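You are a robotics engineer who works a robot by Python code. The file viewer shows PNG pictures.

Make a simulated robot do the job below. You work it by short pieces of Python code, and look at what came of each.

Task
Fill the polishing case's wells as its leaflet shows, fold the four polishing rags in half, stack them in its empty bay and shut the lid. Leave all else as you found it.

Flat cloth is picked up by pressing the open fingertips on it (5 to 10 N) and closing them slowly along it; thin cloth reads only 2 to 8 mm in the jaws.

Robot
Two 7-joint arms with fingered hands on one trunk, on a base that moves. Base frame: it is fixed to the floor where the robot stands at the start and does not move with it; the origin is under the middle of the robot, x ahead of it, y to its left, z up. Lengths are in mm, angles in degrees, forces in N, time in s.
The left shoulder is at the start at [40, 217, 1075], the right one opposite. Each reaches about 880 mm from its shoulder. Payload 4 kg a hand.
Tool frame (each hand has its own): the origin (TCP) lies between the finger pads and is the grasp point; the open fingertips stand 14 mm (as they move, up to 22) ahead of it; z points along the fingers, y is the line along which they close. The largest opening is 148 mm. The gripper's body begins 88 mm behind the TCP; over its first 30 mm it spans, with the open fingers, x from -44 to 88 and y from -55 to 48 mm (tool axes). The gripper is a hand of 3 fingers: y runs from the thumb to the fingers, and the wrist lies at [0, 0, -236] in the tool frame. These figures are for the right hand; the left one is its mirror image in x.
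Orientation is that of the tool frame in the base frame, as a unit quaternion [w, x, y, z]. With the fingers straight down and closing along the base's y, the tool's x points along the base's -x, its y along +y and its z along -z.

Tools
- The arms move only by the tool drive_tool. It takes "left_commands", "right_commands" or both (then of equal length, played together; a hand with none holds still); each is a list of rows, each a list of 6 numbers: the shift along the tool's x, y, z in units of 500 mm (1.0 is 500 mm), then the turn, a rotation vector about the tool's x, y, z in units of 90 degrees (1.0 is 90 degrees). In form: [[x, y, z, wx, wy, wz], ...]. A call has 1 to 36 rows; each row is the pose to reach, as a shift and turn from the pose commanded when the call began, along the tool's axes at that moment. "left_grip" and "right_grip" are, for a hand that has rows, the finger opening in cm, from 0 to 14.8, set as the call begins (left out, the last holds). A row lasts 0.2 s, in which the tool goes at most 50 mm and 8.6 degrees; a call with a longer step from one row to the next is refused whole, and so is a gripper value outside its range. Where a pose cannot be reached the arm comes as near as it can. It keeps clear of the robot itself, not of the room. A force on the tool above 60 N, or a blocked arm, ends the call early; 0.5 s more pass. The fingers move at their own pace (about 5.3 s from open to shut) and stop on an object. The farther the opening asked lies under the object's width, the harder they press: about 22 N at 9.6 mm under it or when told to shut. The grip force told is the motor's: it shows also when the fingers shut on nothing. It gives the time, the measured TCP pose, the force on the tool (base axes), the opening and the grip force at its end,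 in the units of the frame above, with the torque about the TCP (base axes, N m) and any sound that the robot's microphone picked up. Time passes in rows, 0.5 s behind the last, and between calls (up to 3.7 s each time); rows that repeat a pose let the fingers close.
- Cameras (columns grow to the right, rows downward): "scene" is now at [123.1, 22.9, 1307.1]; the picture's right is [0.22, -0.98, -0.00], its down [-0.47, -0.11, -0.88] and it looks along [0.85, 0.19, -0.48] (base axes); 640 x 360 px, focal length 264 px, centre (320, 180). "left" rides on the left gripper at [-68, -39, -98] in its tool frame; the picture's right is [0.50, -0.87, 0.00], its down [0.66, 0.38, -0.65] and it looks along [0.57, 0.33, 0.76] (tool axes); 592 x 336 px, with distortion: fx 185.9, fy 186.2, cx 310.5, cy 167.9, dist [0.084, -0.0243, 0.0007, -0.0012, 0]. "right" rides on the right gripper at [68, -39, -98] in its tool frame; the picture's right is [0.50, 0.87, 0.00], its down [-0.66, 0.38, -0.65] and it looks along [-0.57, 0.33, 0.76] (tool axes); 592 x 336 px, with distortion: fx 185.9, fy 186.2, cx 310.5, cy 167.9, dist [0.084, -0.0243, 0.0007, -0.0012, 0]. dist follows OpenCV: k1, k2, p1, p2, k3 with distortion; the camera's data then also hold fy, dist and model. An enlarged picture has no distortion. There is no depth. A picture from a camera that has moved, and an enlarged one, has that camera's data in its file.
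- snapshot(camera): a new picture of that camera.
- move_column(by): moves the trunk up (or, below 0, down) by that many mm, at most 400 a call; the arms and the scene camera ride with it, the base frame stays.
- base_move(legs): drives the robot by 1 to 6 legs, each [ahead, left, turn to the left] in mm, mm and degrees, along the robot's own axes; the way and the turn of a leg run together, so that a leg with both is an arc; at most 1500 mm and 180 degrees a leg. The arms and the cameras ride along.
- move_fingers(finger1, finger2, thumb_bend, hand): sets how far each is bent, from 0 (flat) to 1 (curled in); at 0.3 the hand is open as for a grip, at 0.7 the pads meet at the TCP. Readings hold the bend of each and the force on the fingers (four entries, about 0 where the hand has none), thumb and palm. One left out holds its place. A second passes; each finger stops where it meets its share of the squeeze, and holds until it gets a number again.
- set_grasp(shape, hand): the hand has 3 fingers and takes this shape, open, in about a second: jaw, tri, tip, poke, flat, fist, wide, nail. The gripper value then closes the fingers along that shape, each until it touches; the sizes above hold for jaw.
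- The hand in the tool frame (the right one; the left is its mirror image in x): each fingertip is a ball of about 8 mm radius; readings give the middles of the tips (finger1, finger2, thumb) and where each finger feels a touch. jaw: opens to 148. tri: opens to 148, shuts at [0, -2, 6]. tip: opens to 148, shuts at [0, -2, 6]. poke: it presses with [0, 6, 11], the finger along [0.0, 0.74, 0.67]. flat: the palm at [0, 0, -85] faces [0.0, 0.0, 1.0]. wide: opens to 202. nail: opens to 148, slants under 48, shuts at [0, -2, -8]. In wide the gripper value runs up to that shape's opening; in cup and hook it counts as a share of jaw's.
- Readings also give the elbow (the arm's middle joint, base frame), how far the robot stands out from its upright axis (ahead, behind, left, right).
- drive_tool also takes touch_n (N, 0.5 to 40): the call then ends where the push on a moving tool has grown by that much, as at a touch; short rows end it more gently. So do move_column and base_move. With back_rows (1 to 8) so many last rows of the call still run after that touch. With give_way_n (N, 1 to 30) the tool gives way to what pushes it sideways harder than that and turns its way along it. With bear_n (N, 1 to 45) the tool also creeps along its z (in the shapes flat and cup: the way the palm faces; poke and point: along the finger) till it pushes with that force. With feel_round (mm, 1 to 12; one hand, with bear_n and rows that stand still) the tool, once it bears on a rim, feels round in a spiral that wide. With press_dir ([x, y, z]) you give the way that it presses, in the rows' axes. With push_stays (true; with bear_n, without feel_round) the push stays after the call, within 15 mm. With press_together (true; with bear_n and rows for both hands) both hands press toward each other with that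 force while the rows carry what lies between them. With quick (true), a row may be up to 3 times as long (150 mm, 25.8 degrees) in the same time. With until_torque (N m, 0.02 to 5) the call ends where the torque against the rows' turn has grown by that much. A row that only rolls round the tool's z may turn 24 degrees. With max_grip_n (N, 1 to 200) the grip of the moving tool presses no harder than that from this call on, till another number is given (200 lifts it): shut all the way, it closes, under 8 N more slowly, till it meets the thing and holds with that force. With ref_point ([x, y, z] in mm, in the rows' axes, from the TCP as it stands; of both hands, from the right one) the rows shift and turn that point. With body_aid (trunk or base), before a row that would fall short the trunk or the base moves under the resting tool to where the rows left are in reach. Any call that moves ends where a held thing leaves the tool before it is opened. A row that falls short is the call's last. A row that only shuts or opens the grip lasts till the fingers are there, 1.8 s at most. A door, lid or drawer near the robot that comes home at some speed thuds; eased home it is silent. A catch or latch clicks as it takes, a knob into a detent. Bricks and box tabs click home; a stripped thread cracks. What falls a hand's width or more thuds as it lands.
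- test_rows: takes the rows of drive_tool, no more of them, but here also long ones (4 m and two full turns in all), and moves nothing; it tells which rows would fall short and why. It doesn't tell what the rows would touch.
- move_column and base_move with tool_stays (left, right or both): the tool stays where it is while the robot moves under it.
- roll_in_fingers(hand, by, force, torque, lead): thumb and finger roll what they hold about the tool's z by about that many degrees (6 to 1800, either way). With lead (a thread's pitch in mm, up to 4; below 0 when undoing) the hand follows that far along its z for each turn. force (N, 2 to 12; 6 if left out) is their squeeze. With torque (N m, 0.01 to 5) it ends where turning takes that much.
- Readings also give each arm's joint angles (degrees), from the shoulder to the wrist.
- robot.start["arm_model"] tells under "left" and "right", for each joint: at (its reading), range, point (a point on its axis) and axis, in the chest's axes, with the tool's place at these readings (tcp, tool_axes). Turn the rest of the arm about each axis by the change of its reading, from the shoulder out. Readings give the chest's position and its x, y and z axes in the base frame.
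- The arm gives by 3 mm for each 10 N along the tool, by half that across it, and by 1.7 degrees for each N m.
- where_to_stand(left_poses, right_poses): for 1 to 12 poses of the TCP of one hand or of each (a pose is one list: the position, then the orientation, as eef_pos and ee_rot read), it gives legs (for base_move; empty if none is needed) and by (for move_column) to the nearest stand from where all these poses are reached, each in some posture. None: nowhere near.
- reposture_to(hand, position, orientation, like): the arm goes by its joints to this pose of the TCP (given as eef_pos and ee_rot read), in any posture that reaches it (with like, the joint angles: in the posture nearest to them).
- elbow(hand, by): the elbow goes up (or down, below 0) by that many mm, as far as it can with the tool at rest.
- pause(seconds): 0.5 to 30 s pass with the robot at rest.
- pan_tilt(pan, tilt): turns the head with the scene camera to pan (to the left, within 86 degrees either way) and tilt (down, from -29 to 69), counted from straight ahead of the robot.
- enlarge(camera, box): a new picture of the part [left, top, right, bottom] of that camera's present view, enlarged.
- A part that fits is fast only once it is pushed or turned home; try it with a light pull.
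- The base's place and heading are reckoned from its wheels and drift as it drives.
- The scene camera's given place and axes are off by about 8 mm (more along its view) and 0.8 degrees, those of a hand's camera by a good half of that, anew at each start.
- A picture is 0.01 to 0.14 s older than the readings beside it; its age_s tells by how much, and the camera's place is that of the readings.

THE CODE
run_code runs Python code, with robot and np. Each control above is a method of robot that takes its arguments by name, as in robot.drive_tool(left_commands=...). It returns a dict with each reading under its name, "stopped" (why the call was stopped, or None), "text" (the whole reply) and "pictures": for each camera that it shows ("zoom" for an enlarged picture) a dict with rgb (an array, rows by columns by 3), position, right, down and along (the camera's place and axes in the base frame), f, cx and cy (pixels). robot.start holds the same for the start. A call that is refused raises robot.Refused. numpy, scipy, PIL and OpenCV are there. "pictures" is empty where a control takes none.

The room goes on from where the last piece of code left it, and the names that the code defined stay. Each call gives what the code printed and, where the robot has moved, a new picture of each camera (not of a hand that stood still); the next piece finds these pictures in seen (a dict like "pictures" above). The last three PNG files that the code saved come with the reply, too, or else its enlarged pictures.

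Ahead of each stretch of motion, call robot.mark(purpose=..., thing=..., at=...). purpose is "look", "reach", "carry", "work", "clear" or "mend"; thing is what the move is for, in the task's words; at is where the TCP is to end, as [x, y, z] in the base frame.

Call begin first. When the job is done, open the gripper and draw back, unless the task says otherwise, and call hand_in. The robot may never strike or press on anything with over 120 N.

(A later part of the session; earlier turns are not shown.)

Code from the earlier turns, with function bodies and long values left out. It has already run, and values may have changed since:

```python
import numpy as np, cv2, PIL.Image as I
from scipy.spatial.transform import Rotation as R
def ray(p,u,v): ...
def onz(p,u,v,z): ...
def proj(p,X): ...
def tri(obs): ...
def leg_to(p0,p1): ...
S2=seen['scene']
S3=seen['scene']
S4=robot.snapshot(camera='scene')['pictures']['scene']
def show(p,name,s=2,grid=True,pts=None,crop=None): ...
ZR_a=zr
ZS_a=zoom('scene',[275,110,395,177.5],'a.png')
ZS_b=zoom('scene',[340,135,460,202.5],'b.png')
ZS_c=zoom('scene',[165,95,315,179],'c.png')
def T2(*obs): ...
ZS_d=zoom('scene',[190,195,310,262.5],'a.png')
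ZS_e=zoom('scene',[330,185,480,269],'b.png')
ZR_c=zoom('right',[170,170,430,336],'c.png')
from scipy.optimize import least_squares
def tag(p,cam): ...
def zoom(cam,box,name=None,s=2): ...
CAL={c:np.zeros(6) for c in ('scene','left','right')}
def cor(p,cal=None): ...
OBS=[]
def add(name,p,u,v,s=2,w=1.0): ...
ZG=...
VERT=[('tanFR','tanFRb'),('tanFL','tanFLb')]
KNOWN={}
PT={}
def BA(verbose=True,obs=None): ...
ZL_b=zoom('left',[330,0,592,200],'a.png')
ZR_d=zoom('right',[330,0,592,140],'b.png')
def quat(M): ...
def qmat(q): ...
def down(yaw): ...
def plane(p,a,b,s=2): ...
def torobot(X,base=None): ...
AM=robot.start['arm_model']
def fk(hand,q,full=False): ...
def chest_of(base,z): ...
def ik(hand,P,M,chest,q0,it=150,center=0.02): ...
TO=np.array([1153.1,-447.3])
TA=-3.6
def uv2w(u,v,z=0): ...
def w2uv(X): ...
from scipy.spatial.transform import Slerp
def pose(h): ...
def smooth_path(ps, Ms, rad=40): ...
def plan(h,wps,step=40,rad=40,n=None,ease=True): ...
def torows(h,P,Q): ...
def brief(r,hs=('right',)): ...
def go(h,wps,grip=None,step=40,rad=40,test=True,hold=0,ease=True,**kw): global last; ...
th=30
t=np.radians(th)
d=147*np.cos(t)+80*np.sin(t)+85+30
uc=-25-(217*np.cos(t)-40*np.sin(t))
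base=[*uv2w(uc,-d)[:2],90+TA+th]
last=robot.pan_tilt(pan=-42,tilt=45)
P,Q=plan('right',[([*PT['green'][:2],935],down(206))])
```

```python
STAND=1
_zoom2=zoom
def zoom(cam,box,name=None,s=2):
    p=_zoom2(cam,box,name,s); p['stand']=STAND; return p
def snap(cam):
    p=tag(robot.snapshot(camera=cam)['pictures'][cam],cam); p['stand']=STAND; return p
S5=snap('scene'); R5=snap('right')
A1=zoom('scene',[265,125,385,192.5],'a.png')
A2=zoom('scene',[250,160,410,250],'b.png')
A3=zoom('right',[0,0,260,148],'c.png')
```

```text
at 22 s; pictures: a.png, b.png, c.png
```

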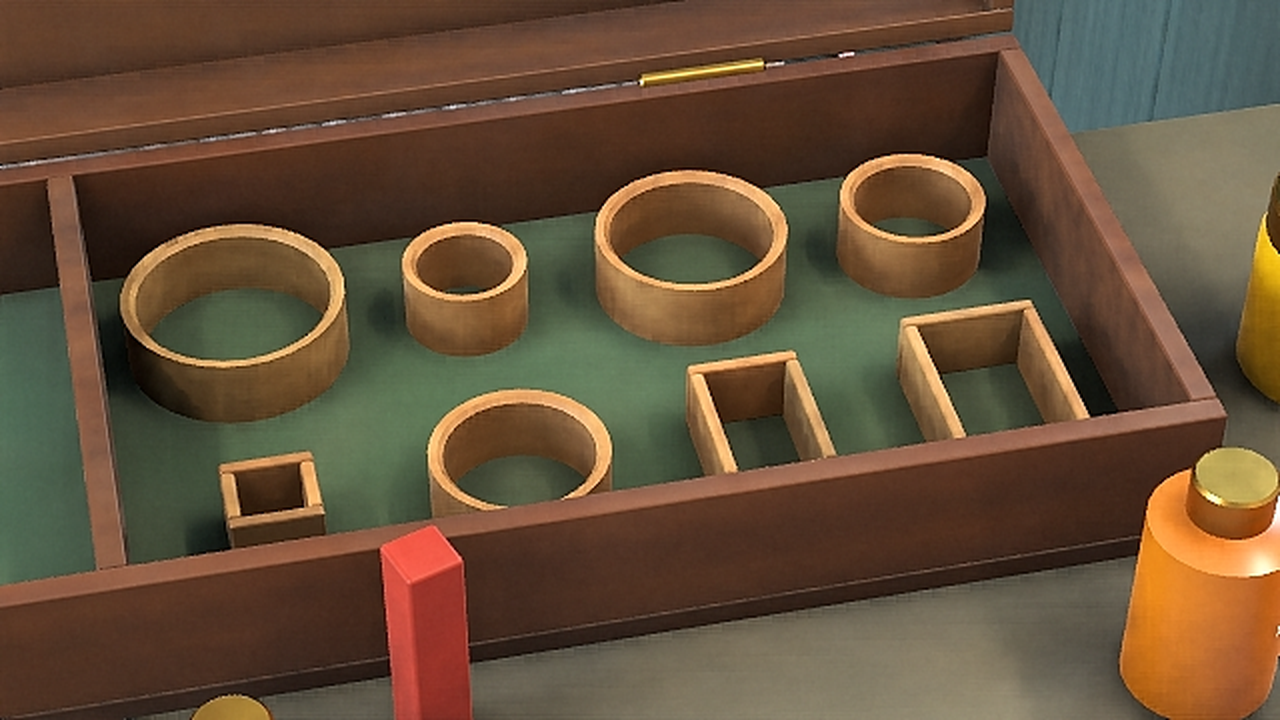

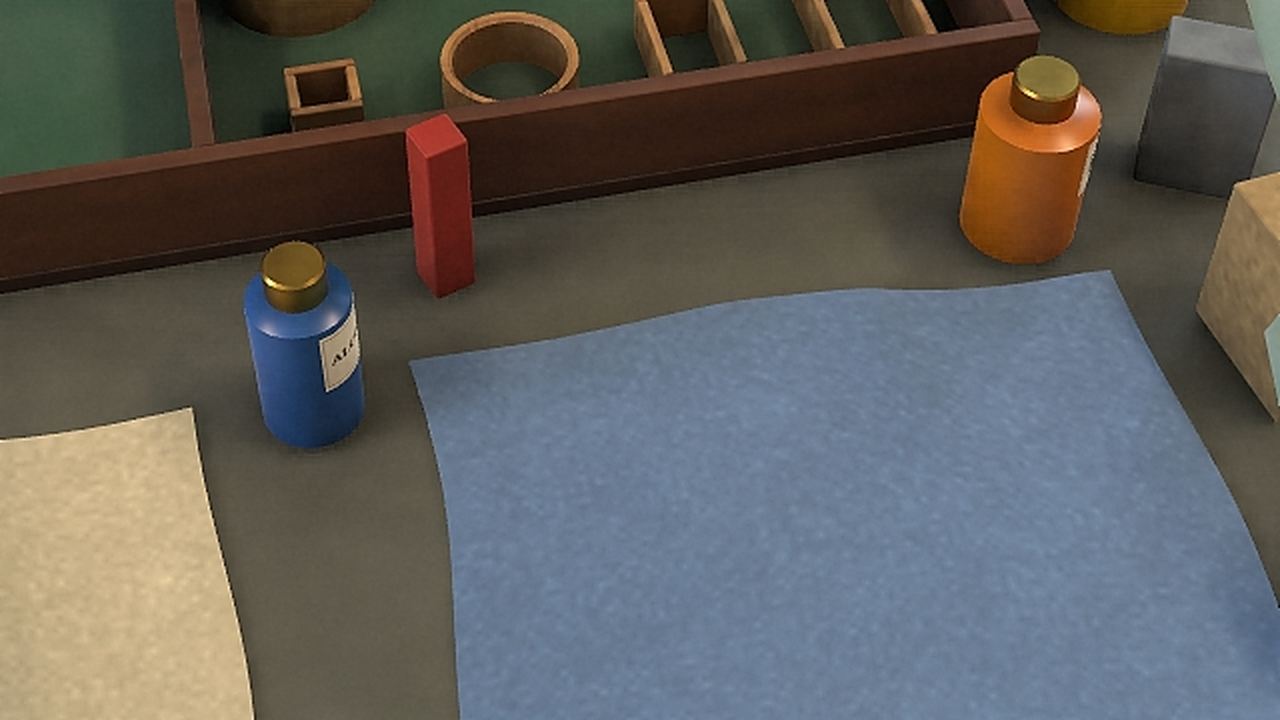

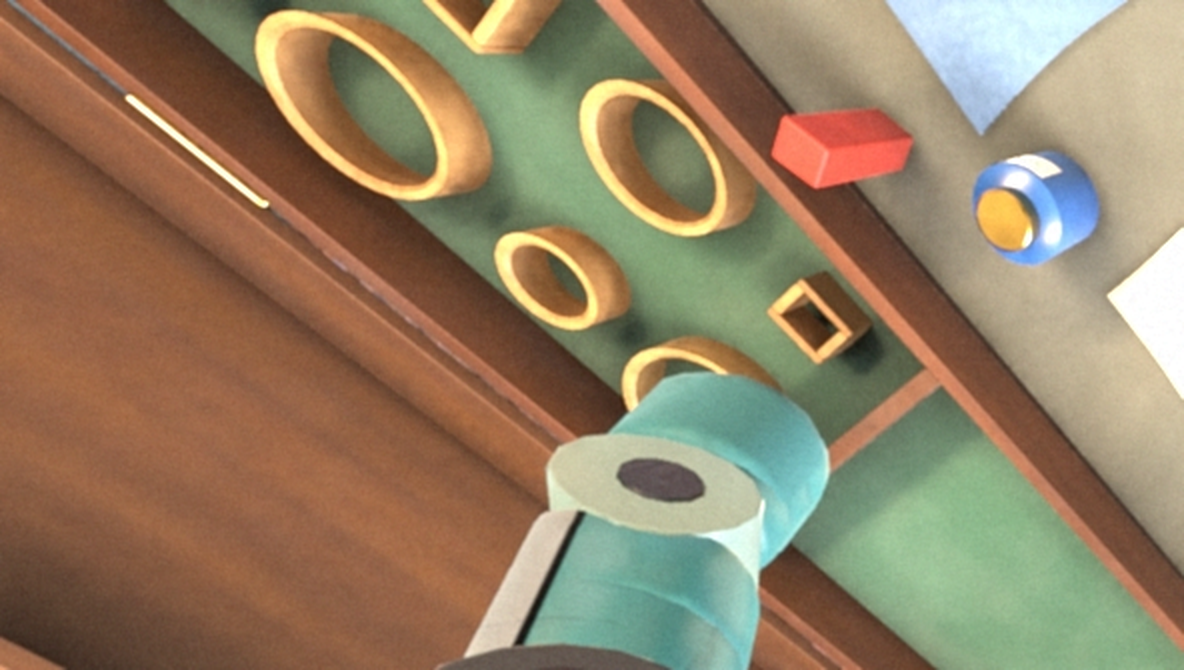

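```python
A4=zoom('scene',[140,200,390,340.6],'a.png')
A5=zoom('right',[190,0,440,210],'b.png')
A6=zoom('scene',[130,60,400,212],'c.png')
```

```text
at 22 s; pictures: a.png, b.png, c.png
```

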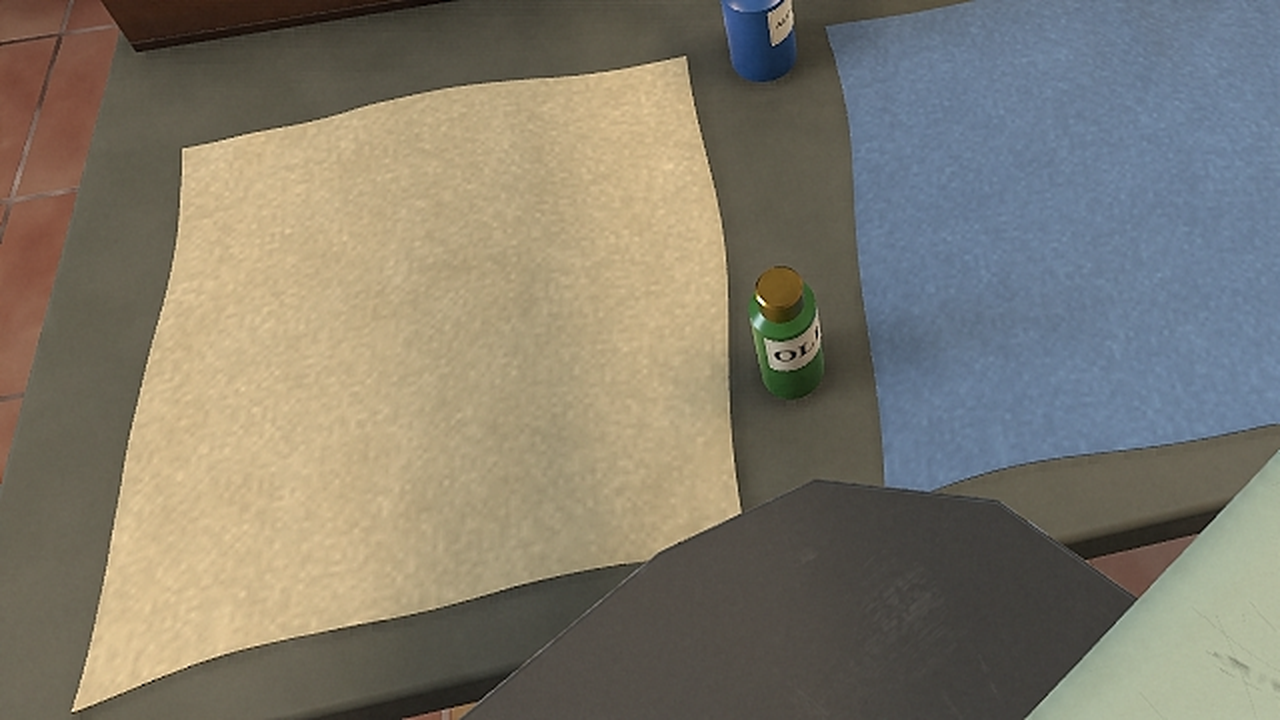

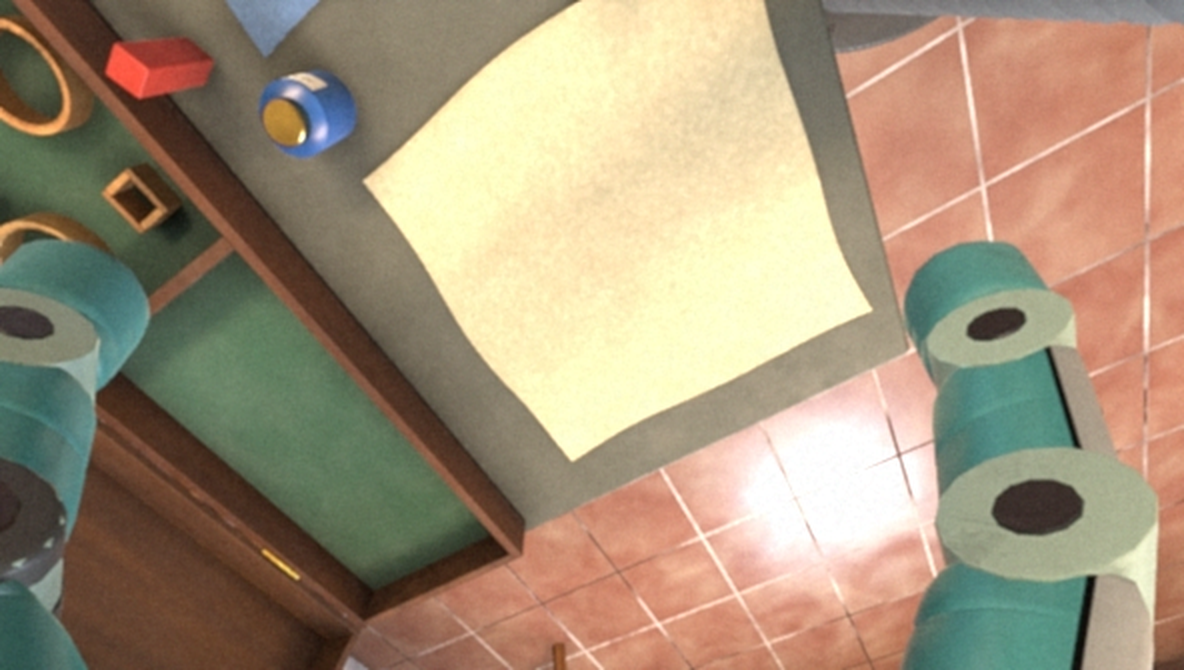

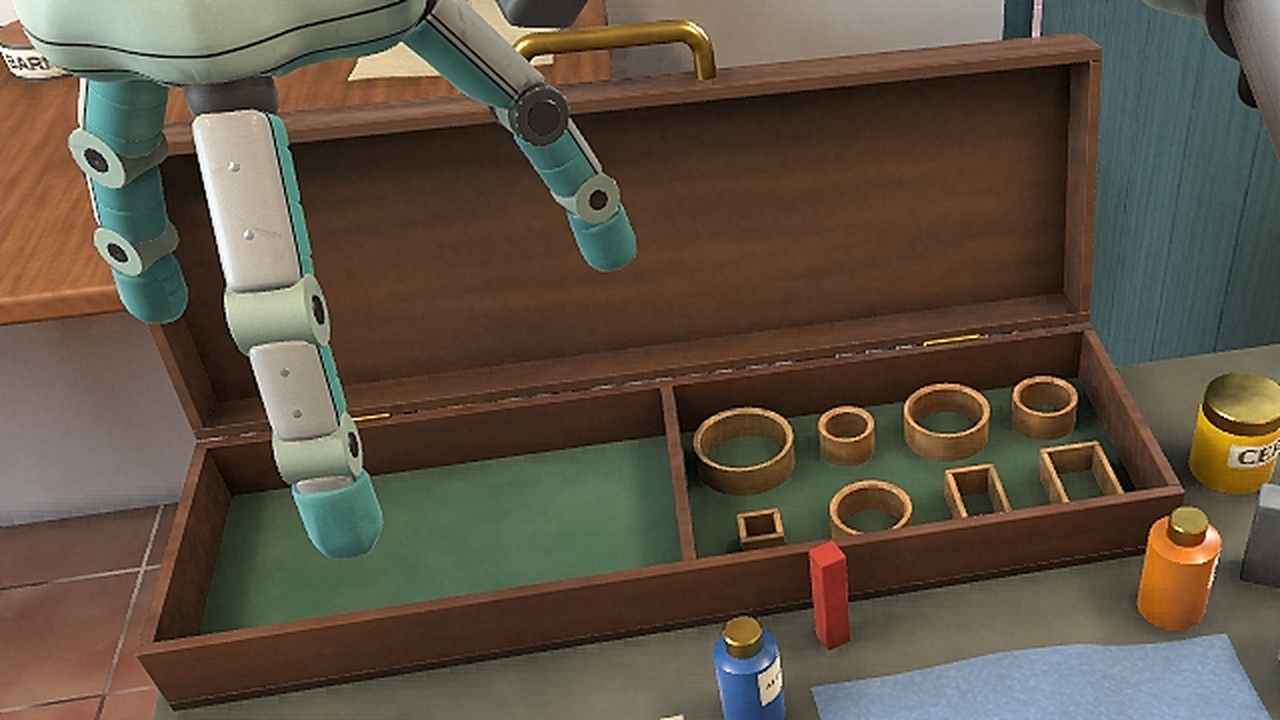

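```python
STO={0:np.zeros(3),1:np.zeros(3)}   # planar offset of each stand's pictures into the working frame
REF=1; PIV=np.array([1100,-400,0.])
RAD=dict(w1=33,w2=18,w3=29,w4=22,w6=24,yellow=27,white=23,green=9,blue=10,orange=10)
def cor(p,cal=None,sto=None):
    c=(cal or CAL)[p['cam']]; s=(sto or STO)[p.get('stand',0)]
    A=np.array([p['right'],p['down'],p['along']],float).T
    U,_,Vt=np.linalg.svd(A); A=U@Vt
    pos=np.array(p['position'],float)+A@c[:3]
    B=A@R.from_rotvec(np.radians(c[3:])).as_matrix()
    Z=R.from_rotvec([0,0,np.radians(s[2])]).as_matrix()
    q=dict(p); q['position']=Z@(pos-PIV)+PIV+[s[0],s[1],0]
    q['right'],q['down'],q['along']=(Z@B).T
    return q
_a=np.linspace(0,2*np.pi,48,endpoint=False); CIRC=np.c_[np.cos(_a),np.sin(_a),0*_a]
def projN(q,X):
    X=X-q['position']; z=X@q['along']
    return np.c_[q['f']*(X@q['right'])/z+q['cx'],q.get('fy',q['f'])*(X@q['down'])/z+q['cy']]
def BA(verbose=True):
    obs=OBS; names=sorted({o[0] for o in obs}); cams=list(CAL); groups=list(ZG); sts=[s for s in STO if s!=REF]
    for n in names:
        if n not in PT:
            oo=[(cor(p),u,v) for m,p,u,v,w in obs if m==n]
            ps={tuple(np.round(o[0]['position']/10)) for o in oo}
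            PT[n]=tri(oo)[0] if len(ps)>1 else onz(*oo[0],850)
    x0=np.concatenate([CAL[c] for c in cams]+[STO[s] for s in sts]+[PT[n] for n in names]+[[np.mean([PT[n][2]-d for n,d in ZG[g].items() if n in PT]) for g in groups]])
    def unpack(x):
        cal={c:x[6*i:6*i+6] for i,c in enumerate(cams)}; k=6*len(cams)
        st={s:x[k+3*i:k+3*i+3] for i,s in enumerate(sts)}; st[REF]=np.zeros(3); k+=3*len(sts)
        pt={n:x[k+3*i:k+3*i+3] for i,n in enumerate(names)}
        return cal,st,pt,dict(zip(groups,x[k+3*len(names):]))
    cache={}
    def res(x):
        cal,st,pt,gz=unpack(x); r=[]
        key=x[:6*len(cams)+3*len(sts)].tobytes()
        if cache.get('key')!=key: cache.clear(); cache['key']=key
        for n,p,u,v,w in obs:
            if id(p) not in cache: cache[id(p)]=cor(p,cal,st)
            k2=(id(p),n,pt[n].tobytes())
            if k2 not in cache:
                q=cache[id(p)]; dist=np.linalg.norm(pt[n]-q['position'])
                sig=np.hypot(0.5,0.5*q['f']/dist)
                if n in RAD and 'dist' not in q:
                    uv=projN(q,pt[n]+RAD[n]*CIRC); uv=(uv.min(0)+uv.max(0))/2
                else: uv=proj(q,pt[n])
                cache[k2]=(uv,sig)
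            uv,sig=cache[k2]
            r+=[(uv[0]-u)/sig*w,(uv[1]-v)/sig*w]
        for c in cams:
            s=(8,0.8) if c=='scene' else (4.5,0.45)
            r+=list(cal[c][:3]/s[0]*np.array([1.5,1.5,0.8 if c=='scene' else 1.2]))+list(cal[c][3:]/s[1]*1.5)
        for s in sts: r+=list(st[s]/[15,15,1.5])
        for g in groups:
            r+=[(pt[n][2]-d-gz[g])/0.5 for n,d in ZG[g].items() if n in pt]
        for a,b in VERT:
            if a in pt and b in pt: r+=list((pt[a]-pt[b])[:2]/0.5)
        for n,(X,s) in KNOWN.items():
            if n in pt: r+=list((pt[n]-X)/s)
            elif n in gz: r+=[(gz[n]-X)/s]
        return np.array(r)
    sol=least_squares(res,x0,loss='soft_l1',f_scale=2.0,max_nfev=25)
    cal,st,pt,gz=unpack(sol.x); CAL.update(cal); PT.update(pt); STO.update(st); GZ.update(gz)
    cov=np.linalg.pinv(sol.jac.T@sol.jac); sd=np.sqrt(np.diag(cov)); cs,_,ps,gs=unpack(sd)
    rr=res(sol.x)
    if verbose:
        for c in cams: print(c,np.round(cal[c],2).tolist(),'+-',np.round(cs[c],2).tolist())
        print({g:round(float(z),1) for g,z in gz.items()},{s:np.round(v,2).tolist() for s,v in st.items()})
        for n in names:
            e=[round(float(np.hypot(*rr[2*i:2*i+2])),1) for i,o in enumerate(obs) if o[0]==n]
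            if verbose is True or n in verbose or max(e)>3.5: print(n,pt[n],ps[n],e)
GZ={}
def adds(p,**k):
    for n,(u,v) in k.items(): add(n,p,u,v)
adds(A1,w1=(233.5,295.5),w2=(465,261.5),w3=(691.5,230),w4=(912.5,197),w6=(520.5,452),w5=(270.5,488.5),w7BL=(686,367),w7BR=(795,351),w8BL=(899,320),w8BR=(1031,300),hinge=(702,72),cFR=(1226,416),divF=(112,568),red=(422,554),orange=(1235,477))
adds(A2,blue=(294,266),bBLrag=(410,361),ragB=(1110,270),cBRrag=(192,407))
adds(A3,w3=(352.5,105),w2=(547,280),w6=(655.5,158),w5=(810,321),red=(801,152),blue=(1004,219),bBLrag=(983,136),cBRrag=(1107,296),hinge=(197,151),divF=(934,377))
adds(A4,green=(779,288),cBLrag=(182,149),cFLrag=(73,712))
adds(A5,cBLrag=(573,462),cFLrag=(872,311),tFL=(909,350),hingeL=(281,564),cFL=(521,556))
adds(A6,cFL=(138,657),lidTR=(1101,47),yellow=(1243,397))
adds(ZS_c,cFL=(54,395),cBLrag=(76,646))
adds(ZS_a,w2=(489,266),w7BL=(642,408),w7BR=(760,417),w8BL=(888,417),w8BR=(1039,431))
adds(ZR_a,w7BL=(600,404),w7BR=(548,381),w8BL=(482,363),w8BR=(415,333))
ZG['well'].update(w2=0,w7BL=0,w7BR=0,w8BL=0,w8BR=0); ZG['table']['cBLrag']=1.5; ZG['rim']['cFL']=0
import time; t0=time.time(); BA(); print(time.time()-t0)
```

```text
scene [-3.21, -1.6, -15.38, -0.19, -0.68, 0.23] +- [1.49, 2.44, 2.12, 0.13, 0.17, 0.14]
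left [0.72, -0.22, -6.93, 0.07, -0.11, -0.11] +- [2.27, 2.32, 2.81, 0.26, 0.24, 0.23]
right [7.86, -2.0, 4.98, 0.41, -0.12, 0.01] +- [1.59, 2.15, 2.59, 0.11, 0.15, 0.17]
{'table': 818.6, 'well': 848.1, 'hinge': 870.2, 'tan': 880.8, 'rim': 867.9} {0: [-2.91, -0.61, 0.07], 1: [0.0, 0.0, 0.0]}
bBLrag [1018.3 -161.2  819.9] [2.  2.3 3.3] [1.4, 0.7, 0.6, 1.1]
bFLrag [ 987.  -411.7  820.1] [1.4 1.4 3.3] [0.3, 0.6]
bFRrag [1235.9 -438.6  820.1] [1.6 1.5 3.3] [0.6, 1.3]
blue [ 983.7 -172.3  891.3] [1.9 2.2 3.2] [1.5, 1.5, 0.5, 0.7]
cBLrag [ 694.  -150.2  820.1] [2.2 2.4 3.3] [0.0, 0.3, 0.1]
cBR [1276.9   64.5  872.1] [3.1 4.5 3.8] [0.2, 0.2]
cBRrag [ 943.6 -162.   820.3] [2.  2.3 3.3] [1.1, 10.6, 1.4, 2.9]
cFL [664.6 -77.7 867.9] [2.5 2.8 3.3] [1.4, 1.3, 0.4]
cFLrag [ 680.8 -401.8  820.3] [1.6 1.6 3.2] [0.4, 2.0, 0.3, 0.7]
cFR [1266.7 -112.5  867.8] [2.5 2.8 3.3] [0.5, 1.6, 1.1]
cFRrag [ 929.9 -412.5  820.2] [1.4 1.4 3.3] [0.2, 0.5]
divF [965.2 -87.9 868.1] [2.2 2.6 3.3] [2.3, 2.6, 0.2, 0.9]
green [ 962.3 -344.1  890.7] [1.4 1.4 3.1] [0.3, 0.4, 0.6]
grey [1317.5 -151.5  881. ] [2.5 3.1 3.6] [0.6, 0.7]
hinge [1176.1   76.4  870.3] [2.9 3.4 3.4] [0.6, 0.5, 0.4, 0.3]
hingeL [776.8 100.2 870.2] [3.  3.6 3.4] [0.8, 1.0, 0.3]
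lidTR [1283.5  116.8 1048.7] [3.4 4.8 3.3] [4.7, 3.9, 2.7]
orange [1244.1 -158.3  891.6] [2.3 2.6 3.3] [0.4, 0.3, 0.2]
ragB [1266.5 -189.1  820.1] [2.3 2.4 3.3] [0.1, 0.3, 0.9, 0.4, 0.3]
red [1039.7 -126.9  890. ] [2.1 2.4 3.2] [0.6, 0.8, 0.3, 0.4]
tFL [ 634.6 -416.7  818.6] [1.9 1.7 3.3] [0.7, 0.4, 0.5]
tanBL [1287.3 -212.2  880.9] [2.3 2.5 3.2] [0.4, 0.4]
tanBR [1316.8 -210.2  880.9] [2.4 2.5 3.2] [0.9, 0.7]
tanFL [1290.1 -265.3  880.8] [2.1 2.2 3.2] [0.1, 0.2]
tanFLb [1290.2 -265.3  818.6] [2.1 2.2 3.3] [2.1, 1.5]
tanFR [1319.1 -263.5  880.8] [2.2 2.2 3.2] [1.0, 0.8]
tanFRb [1319.1 -263.6  818.5] [2.2 2.2 3.3] [0.9, 1.1]
w1 [1018.7   37.4  848. ] [2.6 3.1 3.4] [0.8, 2.9, 0.3]
w2 [1088.2   33.   848.3] [2.6 3.1 3.4] [0.3, 0.5, 0.5]
w3 [1158.1   28.9  848.1] [2.7 3.1 3.3] [0.4, 1.3, 0.6, 0.2]
w4 [1227.9   24.9  848.4] [2.8 3.3 3.4] [0.2, 1.1, 0.8]
w5 [1013.3  -49.1  848.1] [2.3 2.7 3.3] [0.2, 0.8, 1.0, 0.6]
w6 [1082.9  -52.8  848.2] [2.4 2.7 3.3] [1.2, 0.4, 0.5, 1.0]
w7BL [1138.1  -31.8  848.1] [2.5 2.9 3.3] [0.4, 0.2, 0.4]
w7BR [1170.5  -33.4  848.2] [2.5 3.  3.3] [0.2, 0.9, 0.8]
w8BL [1204.9  -28.1  847.8] [2.6 3.  3.4] [0.8, 0.4, 1.6]
w8BR [1244.7  -31.2  848.3] [2.7 3.1 3.3] [0.1, 0.6, 0.6]
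white [1286.8 -346.8  885.1] [1.9 1.9 3.3] [0.1, 0.1]
yellow [1336.6  -48.7  878. ] [2.9 3.6 3.6] [1.4, 2.4, 1.4]
1.8207793235778809
at 22 s; pictures: none, as the robot has not moved
```

```python
OBS[:]=[o for o in OBS if not (o[0]=='cBRrag' and o[1] is ZR_a) and not (o[0]=='lidTR' and o[1] is ZR_c)]
BA(verbose=['lidTR','green','w2'])
def Z(p,u,v,z): return onz(cor(p),u/2,v/2,z)
def wid(p,a,b,z): return round(float(np.linalg.norm(Z(p,*a,z)-Z(p,*b,z))),1)
zw=GZ['well']
print('w1 out/in',wid(A1,(120,300),(347,291),zw),wid(A1,(135,301),(331,293),zw-2))
print('w2',wid(A1,(402,263),(528,260),zw),wid(A1,(417,265),(513,262),zw-2))
print('w3',wid(A1,(595,230),(788,230),zw),wid(A1,(610,232),(773,232),zw-2))
print('w4',wid(A1,(839,195),(986,199),zw),wid(A1,(854,197),(971,201),zw-2))
print('w6',wid(A1,(428,454),(613,450),zw),wid(A1,(444,456),(597,452),zw-2))
print('green body',wid(ZS_d,(419,293),(566,266),873),'cap',wid(ZS_d,(421,235),(526,215),890))
print('blue',wid(A2,(244,302),(355,298),875),wid(A2,(262,267),(326,265),891))
print('orange',wid(ZS_b,(277,390),(460,400),876),wid(ZS_b,(327,340),(428,344),891))
print('yellow',wid(ZS_b,(578,297),(795,330),820),wid(ZS_b,(621,125),(841,143),878))
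print('white',wid(ZS_e,(447,580),(650,615),820),wid(ZS_e,(502,415),(704,447),885))
print('red',[w2uv(Z(A1,*uv,890)) for uv in [(381,547),(433,525),(463,560),(410,584)]])
print('grey',[w2uv(Z(ZS_b,*uv,881)) for uv in [(640,322),(798,389),(757,441),(596,369)]])
print('w5',[w2uv(Z(A1,*uv,zw)) for uv in [(219,465),(312,452),(324,511),(227,526)]])
robot.mark(purpose="reach", thing="green bottle", at=[962,-344,925])
g=PT['green']
_go=go
def go(h,wps,grip=None,step=40,rad=40,test=True,hold=0,ease=True,**kw):
    global last
    P,Q=plan(h,wps,step,rad,ease=ease); rows=torows(h,P,Q); rows+= [rows[-1]]*hold
    if test:
        t=robot.test_rows(**{h+'_commands':rows})
        if 'every row is in reach' not in t['text']: print('TEST:',t['text']); raise RuntimeError('rows fall short')
    a={h+'_commands':rows}
    if grip is not None: a[h+'_grip']=grip/10
    last=robot.drive_tool(**a,**kw); brief(last,(h,)); return last
go('right',[([g[0]-5,g[1]+5,1000],down(206.4)),[g[0],g[1],925]],grip=46,step=34);
```

```text
scene [-2.26, -1.9, -14.93, -0.16, -0.77, 0.23] +- [1.48, 2.44, 2.13, 0.13, 0.18, 0.14]
left [0.11, -0.58, -7.76, 0.09, -0.14, -0.12] +- [2.24, 2.33, 2.86, 0.26, 0.24, 0.23]
right [7.46, -2.03, 4.76, 0.33, -0.14, -0.04] +- [1.57, 2.15, 2.6, 0.11, 0.16, 0.17]
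{'table': 818.2, 'well': 848.0, 'hinge': 870.4, 'tan': 880.5, 'rim': 867.8} {0: [-2.19, -0.74, 0.11], 1: [0.0, 0.0, 0.0]}
green [ 962.7 -343.2  890.4] [1.4 1.4 3.1] [0.2, 0.4, 0.5]
lidTR [1279.5  107.5 1051.4] [3.3 4.9 3.4] [0.0, 0.1]
w2 [1088.3   34.4  848.1] [2.7 3.1 3.3] [0.2, 0.3, 0.4]
w1 out/in 67.4 58.4
w2 37.9 29.0
w3 58.8 49.8
w4 45.2 36.0
w6 51.8 43.0
green body 27.5 cap 19.2
blue 35.2 19.9
orange 41.3 22.5
yellow 56.3 54.2
white 47.3 43.2
red [array([-142.9,  318.2,  890. ]), array([-128.9,  323.2,  890. ]), array([-123.7,  309.3,  890. ]), array([-137.9,  303.8,  890. ])]
grey [array([133.8, 325.9, 881. ]), array([168. , 307.7, 881. ]), array([157.9, 287.9, 881. ]), array([123.4, 306.8, 881. ])]
w5 [array([-177.9,  403. ,  848. ]), array([-151.7,  402.7,  848. ]), array([-151.8,  378.3,  848. ]), array([-178.6,  378.1,  848. ])]
t 25.4 stopped: None ["right joints allow a turn about the tool's z of: [60.0, -340.0]"]
right pos [962.4, -343.4, 925.0] uv [-196.8   91.7  925. ] F [0.3, 0.3, 0.9] w 45.4 gf 0.0 ff [0.1, 0.0, 0.0, 0.1, 0.0, 0.0] 
  tips [[26.2, 14.9, 6.5], [-25.9, 14.1, 6.3], [0.2, -30.7, 5.8]] q [83.2, 46.3, -82.0, 140.8, -130.3, 117.4, 144.4] chest z 1163.6
at 25 s; pictures: scene, right
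```

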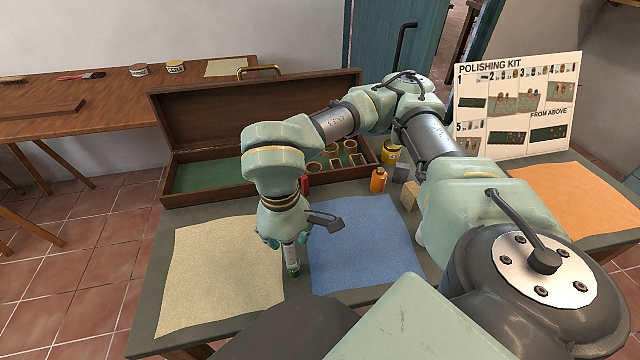

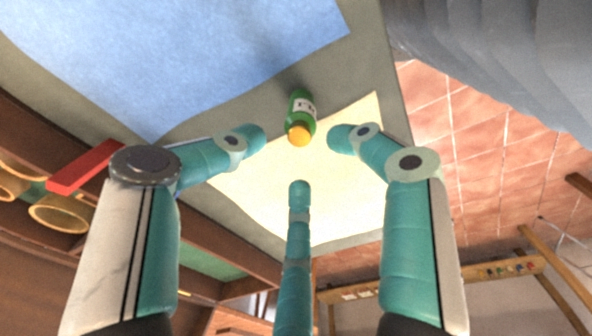

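```python
def tool2w(h,X):
    p,M=pose(h); return p+np.array(X,float)@M.T
def ball(q,c,r=8):
    d=c-q['position']; d/=np.linalg.norm(d); a=np.cross(d,[0,0,1.]); a/=np.linalg.norm(a); b=np.cross(d,a)
    return [c+r*(np.cos(t)*a+np.sin(t)*b) for t in np.linspace(0,2*np.pi,25)]
def circ(c,r): return np.array(c)+r*np.r_[CIRC,CIRC[:1]]
def overlay(p,name,extra=(),h='right',s=2):
    q=cor(p); show(q,name,s=s,pts=[ball(q,c) for c in tool2w(h,last[h+'_fingertips'])]+list(extra))
B1=zoom('right',[190,70,410,230])
overlay(B1,'a.png',[circ(g,9.6),circ([g[0],g[1],GZ['table']],13.7)])
B2=zoom('right',[200,0,420,150],'b.png')
B3=zoom('scene',[220,190,380,280]); overlay(B3,'c.png')
```

```text
at 25 s; pictures: a.png, b.png, c.png
```

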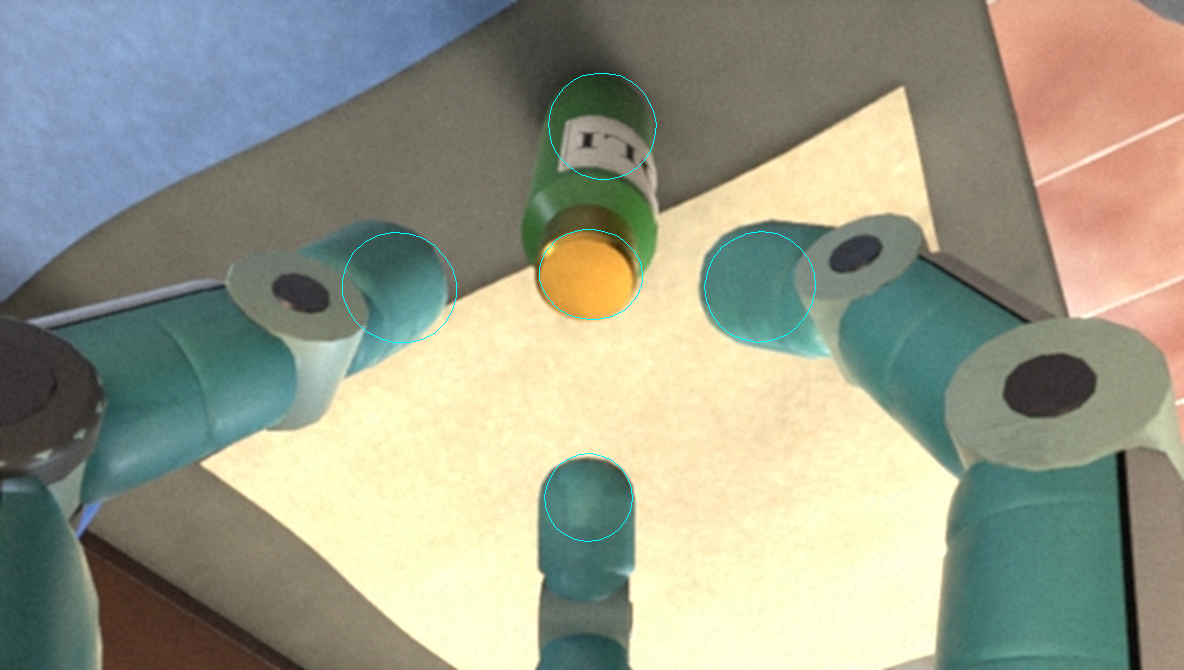

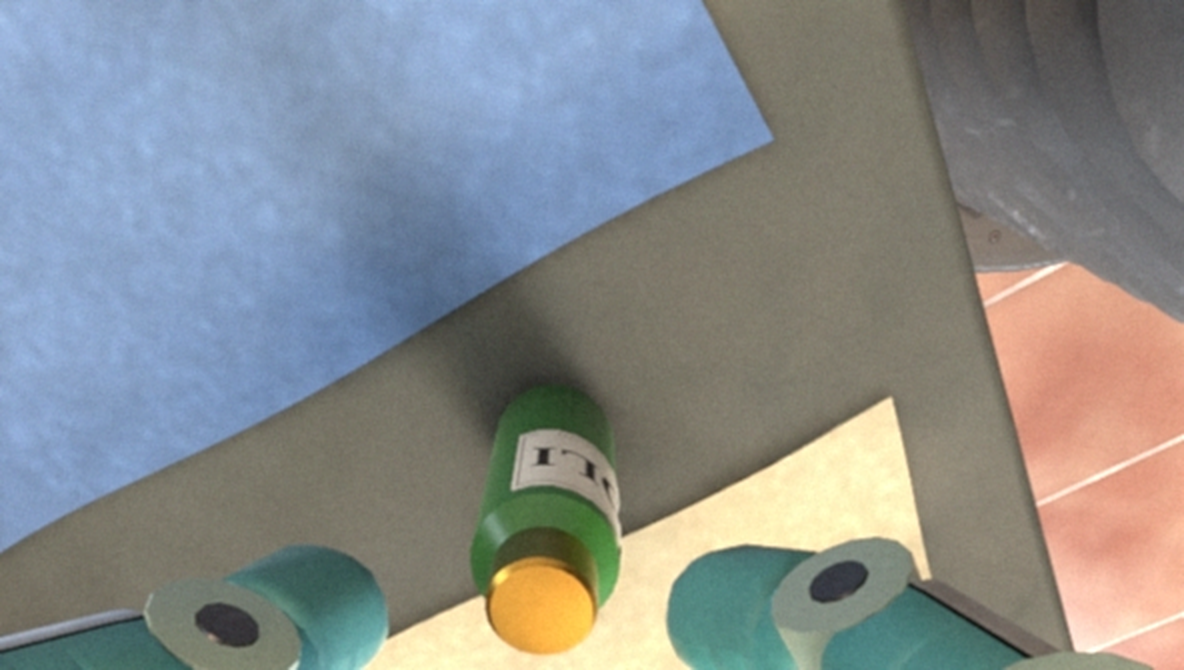

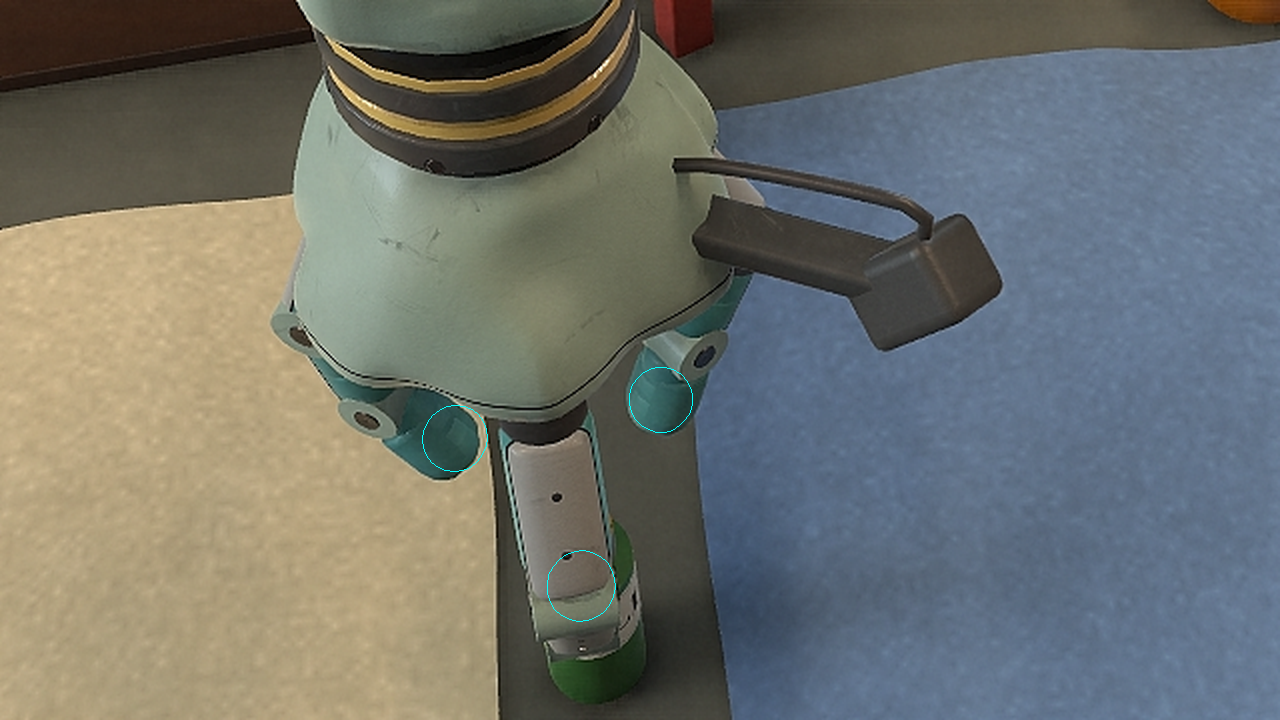

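```python
adds(B1,green=(587,275),cFRrag=(904,86),cBRrag=(201,464)); adds(B2,bFLrag=(773,139))
tp=tool2w('right',last['right_fingertips'])
for n,X,uv in zip(('f1a','f2a','tha'),tp,[(759,287),(587,500),(393,287)]):
    KNOWN[n]=(X,0.8); PT[n]=X.copy(); add(n,B1,*uv)
BA(verbose=['green','w1','w2','w3','w4'])
g=PT['green'].copy()
robot.mark(purpose="reach", thing="green bottle", at=[float(g[0]),float(g[1]),float(g[2])])
go('right',[[g[0],g[1],g[2]]],step=15)
def grip(h,w,n=1,**kw):
    global last
    last=robot.drive_tool(**{h+'_commands':[[0]*6]*n,h+'_grip':w/10},**kw); brief(last,(h,)); return last
grip('right',5,n=2,max_grip_n=12);
```

```text
scene [-1.96, -1.35, -14.17, -0.14, -0.85, 0.2] +- [1.31, 1.32, 1.1, 0.11, 0.13, 0.08]
left [0.07, -0.44, -7.42, 0.11, -0.07, -0.22] +- [1.91, 1.9, 1.85, 0.24, 0.21, 0.2]
right [8.14, -2.19, 5.42, 0.32, -0.12, -0.11] +- [0.5, 0.59, 1.43, 0.09, 0.12, 0.1]
{'table': 818.1, 'well': 847.8, 'hinge': 870.3, 'tan': 880.3, 'rim': 867.6} {0: [-2.26, -0.27, 0.13], 1: [0.0, 0.0, 0.0]}
green [ 962.4 -343.   889.8] [0.8 0.7 1.6] [0.4, 0.6, 0.5, 0.0]
w1 [1017.6   38.4  847.7] [1.5 1.8 1.8] [0.8, 2.7, 0.4]
w2 [1087.2   34.1  847.9] [1.4 1.7 1.8] [0.2, 0.3, 0.5]
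w3 [1157.2   30.2  847.8] [1.4 1.7 1.8] [0.4, 1.0, 0.4, 0.1]
w4 [1226.8   26.3  848. ] [1.4 1.9 1.8] [0.1, 0.8, 0.7]
t 26.7 stopped: None ["right joints allow a turn about the tool's z of: [50.0, -350.0]"]
right pos [963.0, -343.8, 890.6] uv [-196.2   91.4  890.6] F [0.3, 0.8, 1.4] w 45.4 gf 0.1 ff [0.0, 0.0, 0.1, 0.0, 0.0, 0.0] 
  tips [[26.2, 14.9, 6.5], [-25.9, 14.1, 6.3], [0.2, -30.7, 5.8]] q [78.8, 46.5, -85.2, 140.4, -135.7, 114.9, 144.9] chest z 1163.6
t 28.2 stopped: None ["right joints allow a turn about the tool's z of: [50.0, -350.0]"]
right pos [962.8, -344.0, 891.0] uv [-196.4   91.1  891. ] F [-0.3, 0.4, 1.6] w 15.7 gf 8.4 ff [7.3, 6.5, 0.1, 0.1, 6.6, 0.1] 
  tips [[12.4, 8.5, 6.0], [-12.8, 6.3, 6.0], [0.4, -15.3, 5.7]] q [78.8, 46.5, -85.1, 140.4, -135.7, 114.9, 145.0] chest z 1163.6
at 28 s; pictures: scene, right
```

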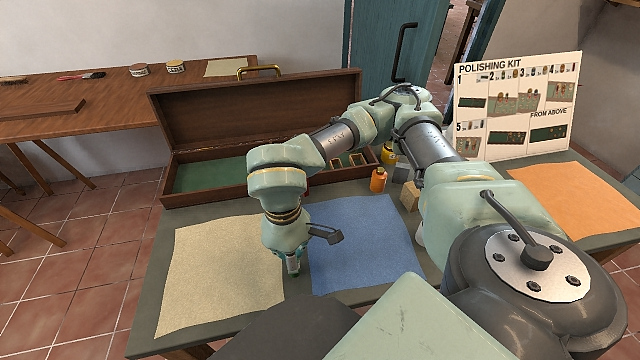

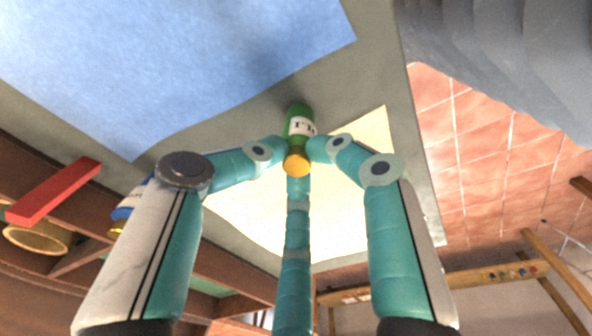

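```python
C1=zoom('right',[220,85,380,205]); p,M=pose('right')
overlay(C1,'a.png',[circ([p[0],p[1],g[2]],9.6),circ([p[0],p[1],GZ['table']],13.7)])
hb=p[2]-GZ['table']; print('TCP over bottom',hb)
w=PT['w2']; zh=GZ['well']+12+hb
robot.mark(purpose="carry", thing="green bottle", at=[float(w[0]),float(w[1]),float(828+hb)])
go('right',[[p[0],p[1],1000],[w[0],w[1],1000],[w[0],w[1],zh]],step=40,rad=45)
C2=zoom('right',[220,70,380,200]); p,M=pose('right')
overlay(C2,'b.png',[circ(p,9.6),circ(p+M[:,2]*hb,13.7),circ(w,19)])
q=cor(snap('scene')); uv=proj(q,w)
C3=zoom('scene',[uv[0]-53,uv[1]-42,uv[0]+53,uv[1]+18]); overlay(C3,'c.png',[circ(p+M[:,2]*hb,13.7),circ(w,19)])
```

```text
TCP over bottom 72.93596636459893
t 32.8 stopped: None ["right joints allow a turn about the tool's z of: [120.0, -230.0]"]
right pos [1088.0, 34.0, 932.7] uv [-95.2 476.3 932.7] F [0.0, 0.5, -0.4] w 16.2 gf 11.7 ff [11.2, 9.8, 0.1, 0.0, 10.5, 0.0] 
  tips [[12.4, 8.5, 6.0], [-12.8, 6.3, 6.0], [0.1, -15.3, 5.1]] q [91.9, 43.3, -93.0, 46.4, -122.5, 108.7, 57.8] chest z 1163.6
at 33 s; pictures: scene, right, a.png, b.png, c.png
```

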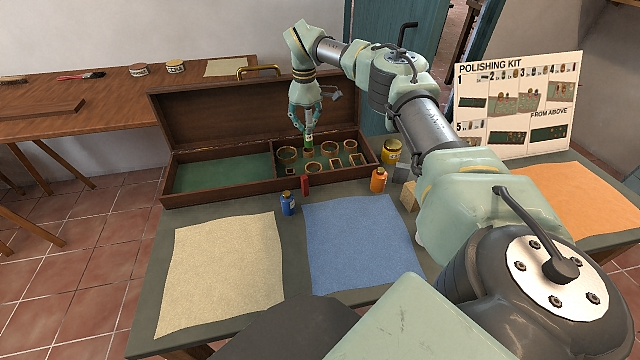

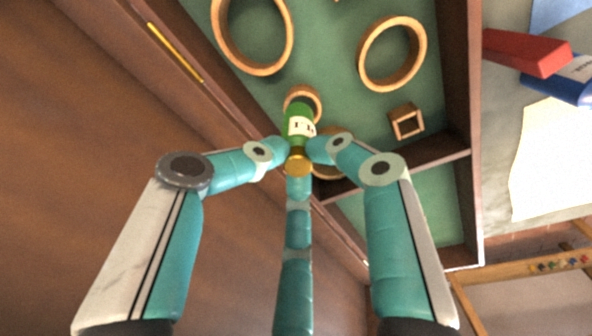

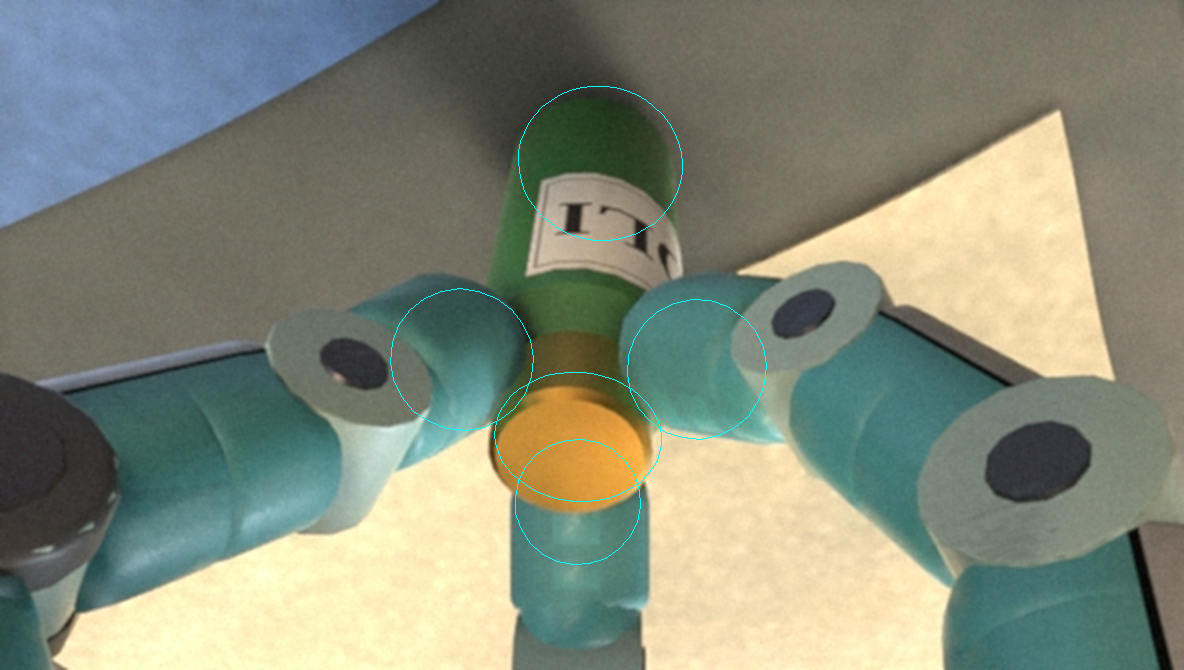

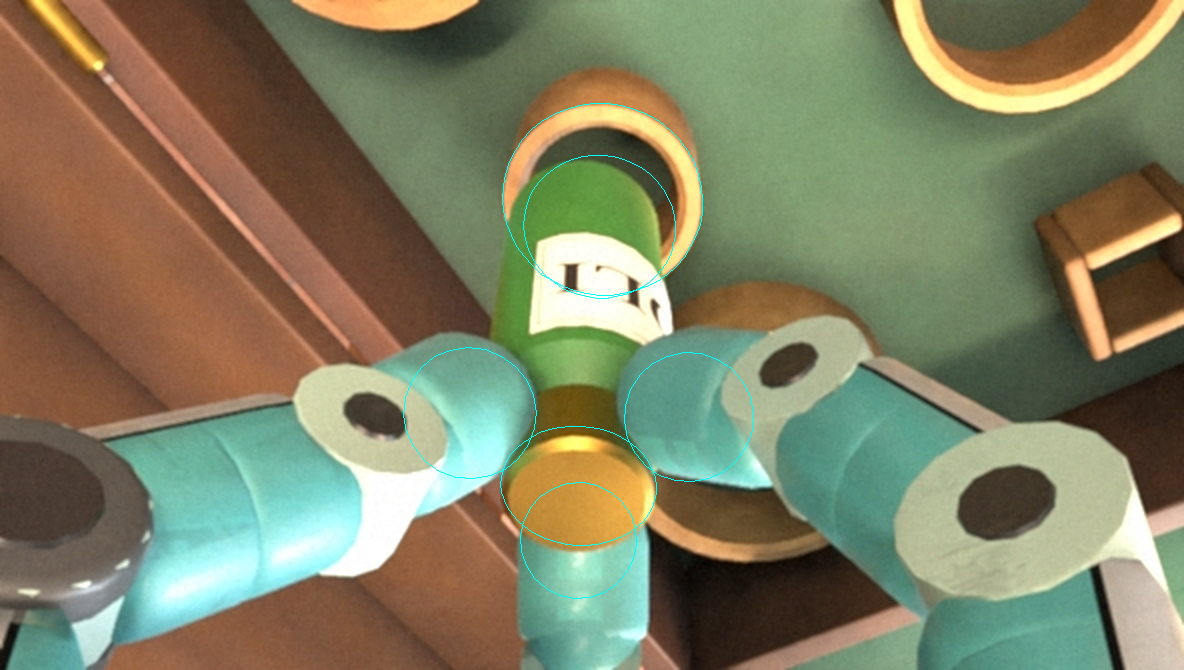

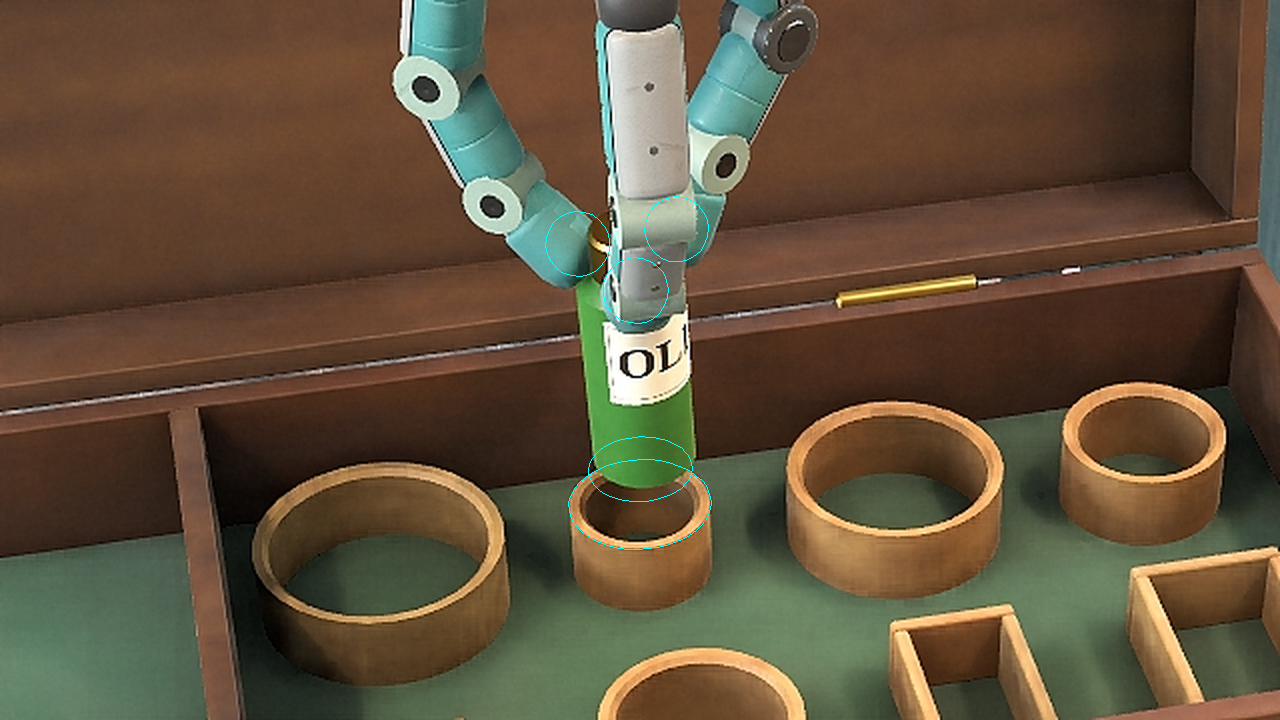

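```python
def TC(*obs): return tri([(cor(p),u/2,v/2) for p,u,v in obs])
X,e=TC((C2,586.5,228),(C3,643,456)); print(X,e,'tool',M.T@(X-p), 'well',w)
C4=zoom('right',[200,0,440,150],'a.png')
adds(C2,w2=(602,200)); adds(C3,w1=(378.5,542),w2=(640.5,505),w3=(895,469),w4=(1143,431),hinge=(906,291),w7BL=(890,622),w7BR=(1012,604),w8BL=(1130,570))
```

```text
[1089.6   35.5  862. ] [0.7, 0.7] tool [-0.5 -2.3 70.7] well [1087.2   34.1  847.9]
at 33 s; pictures: a.png
```

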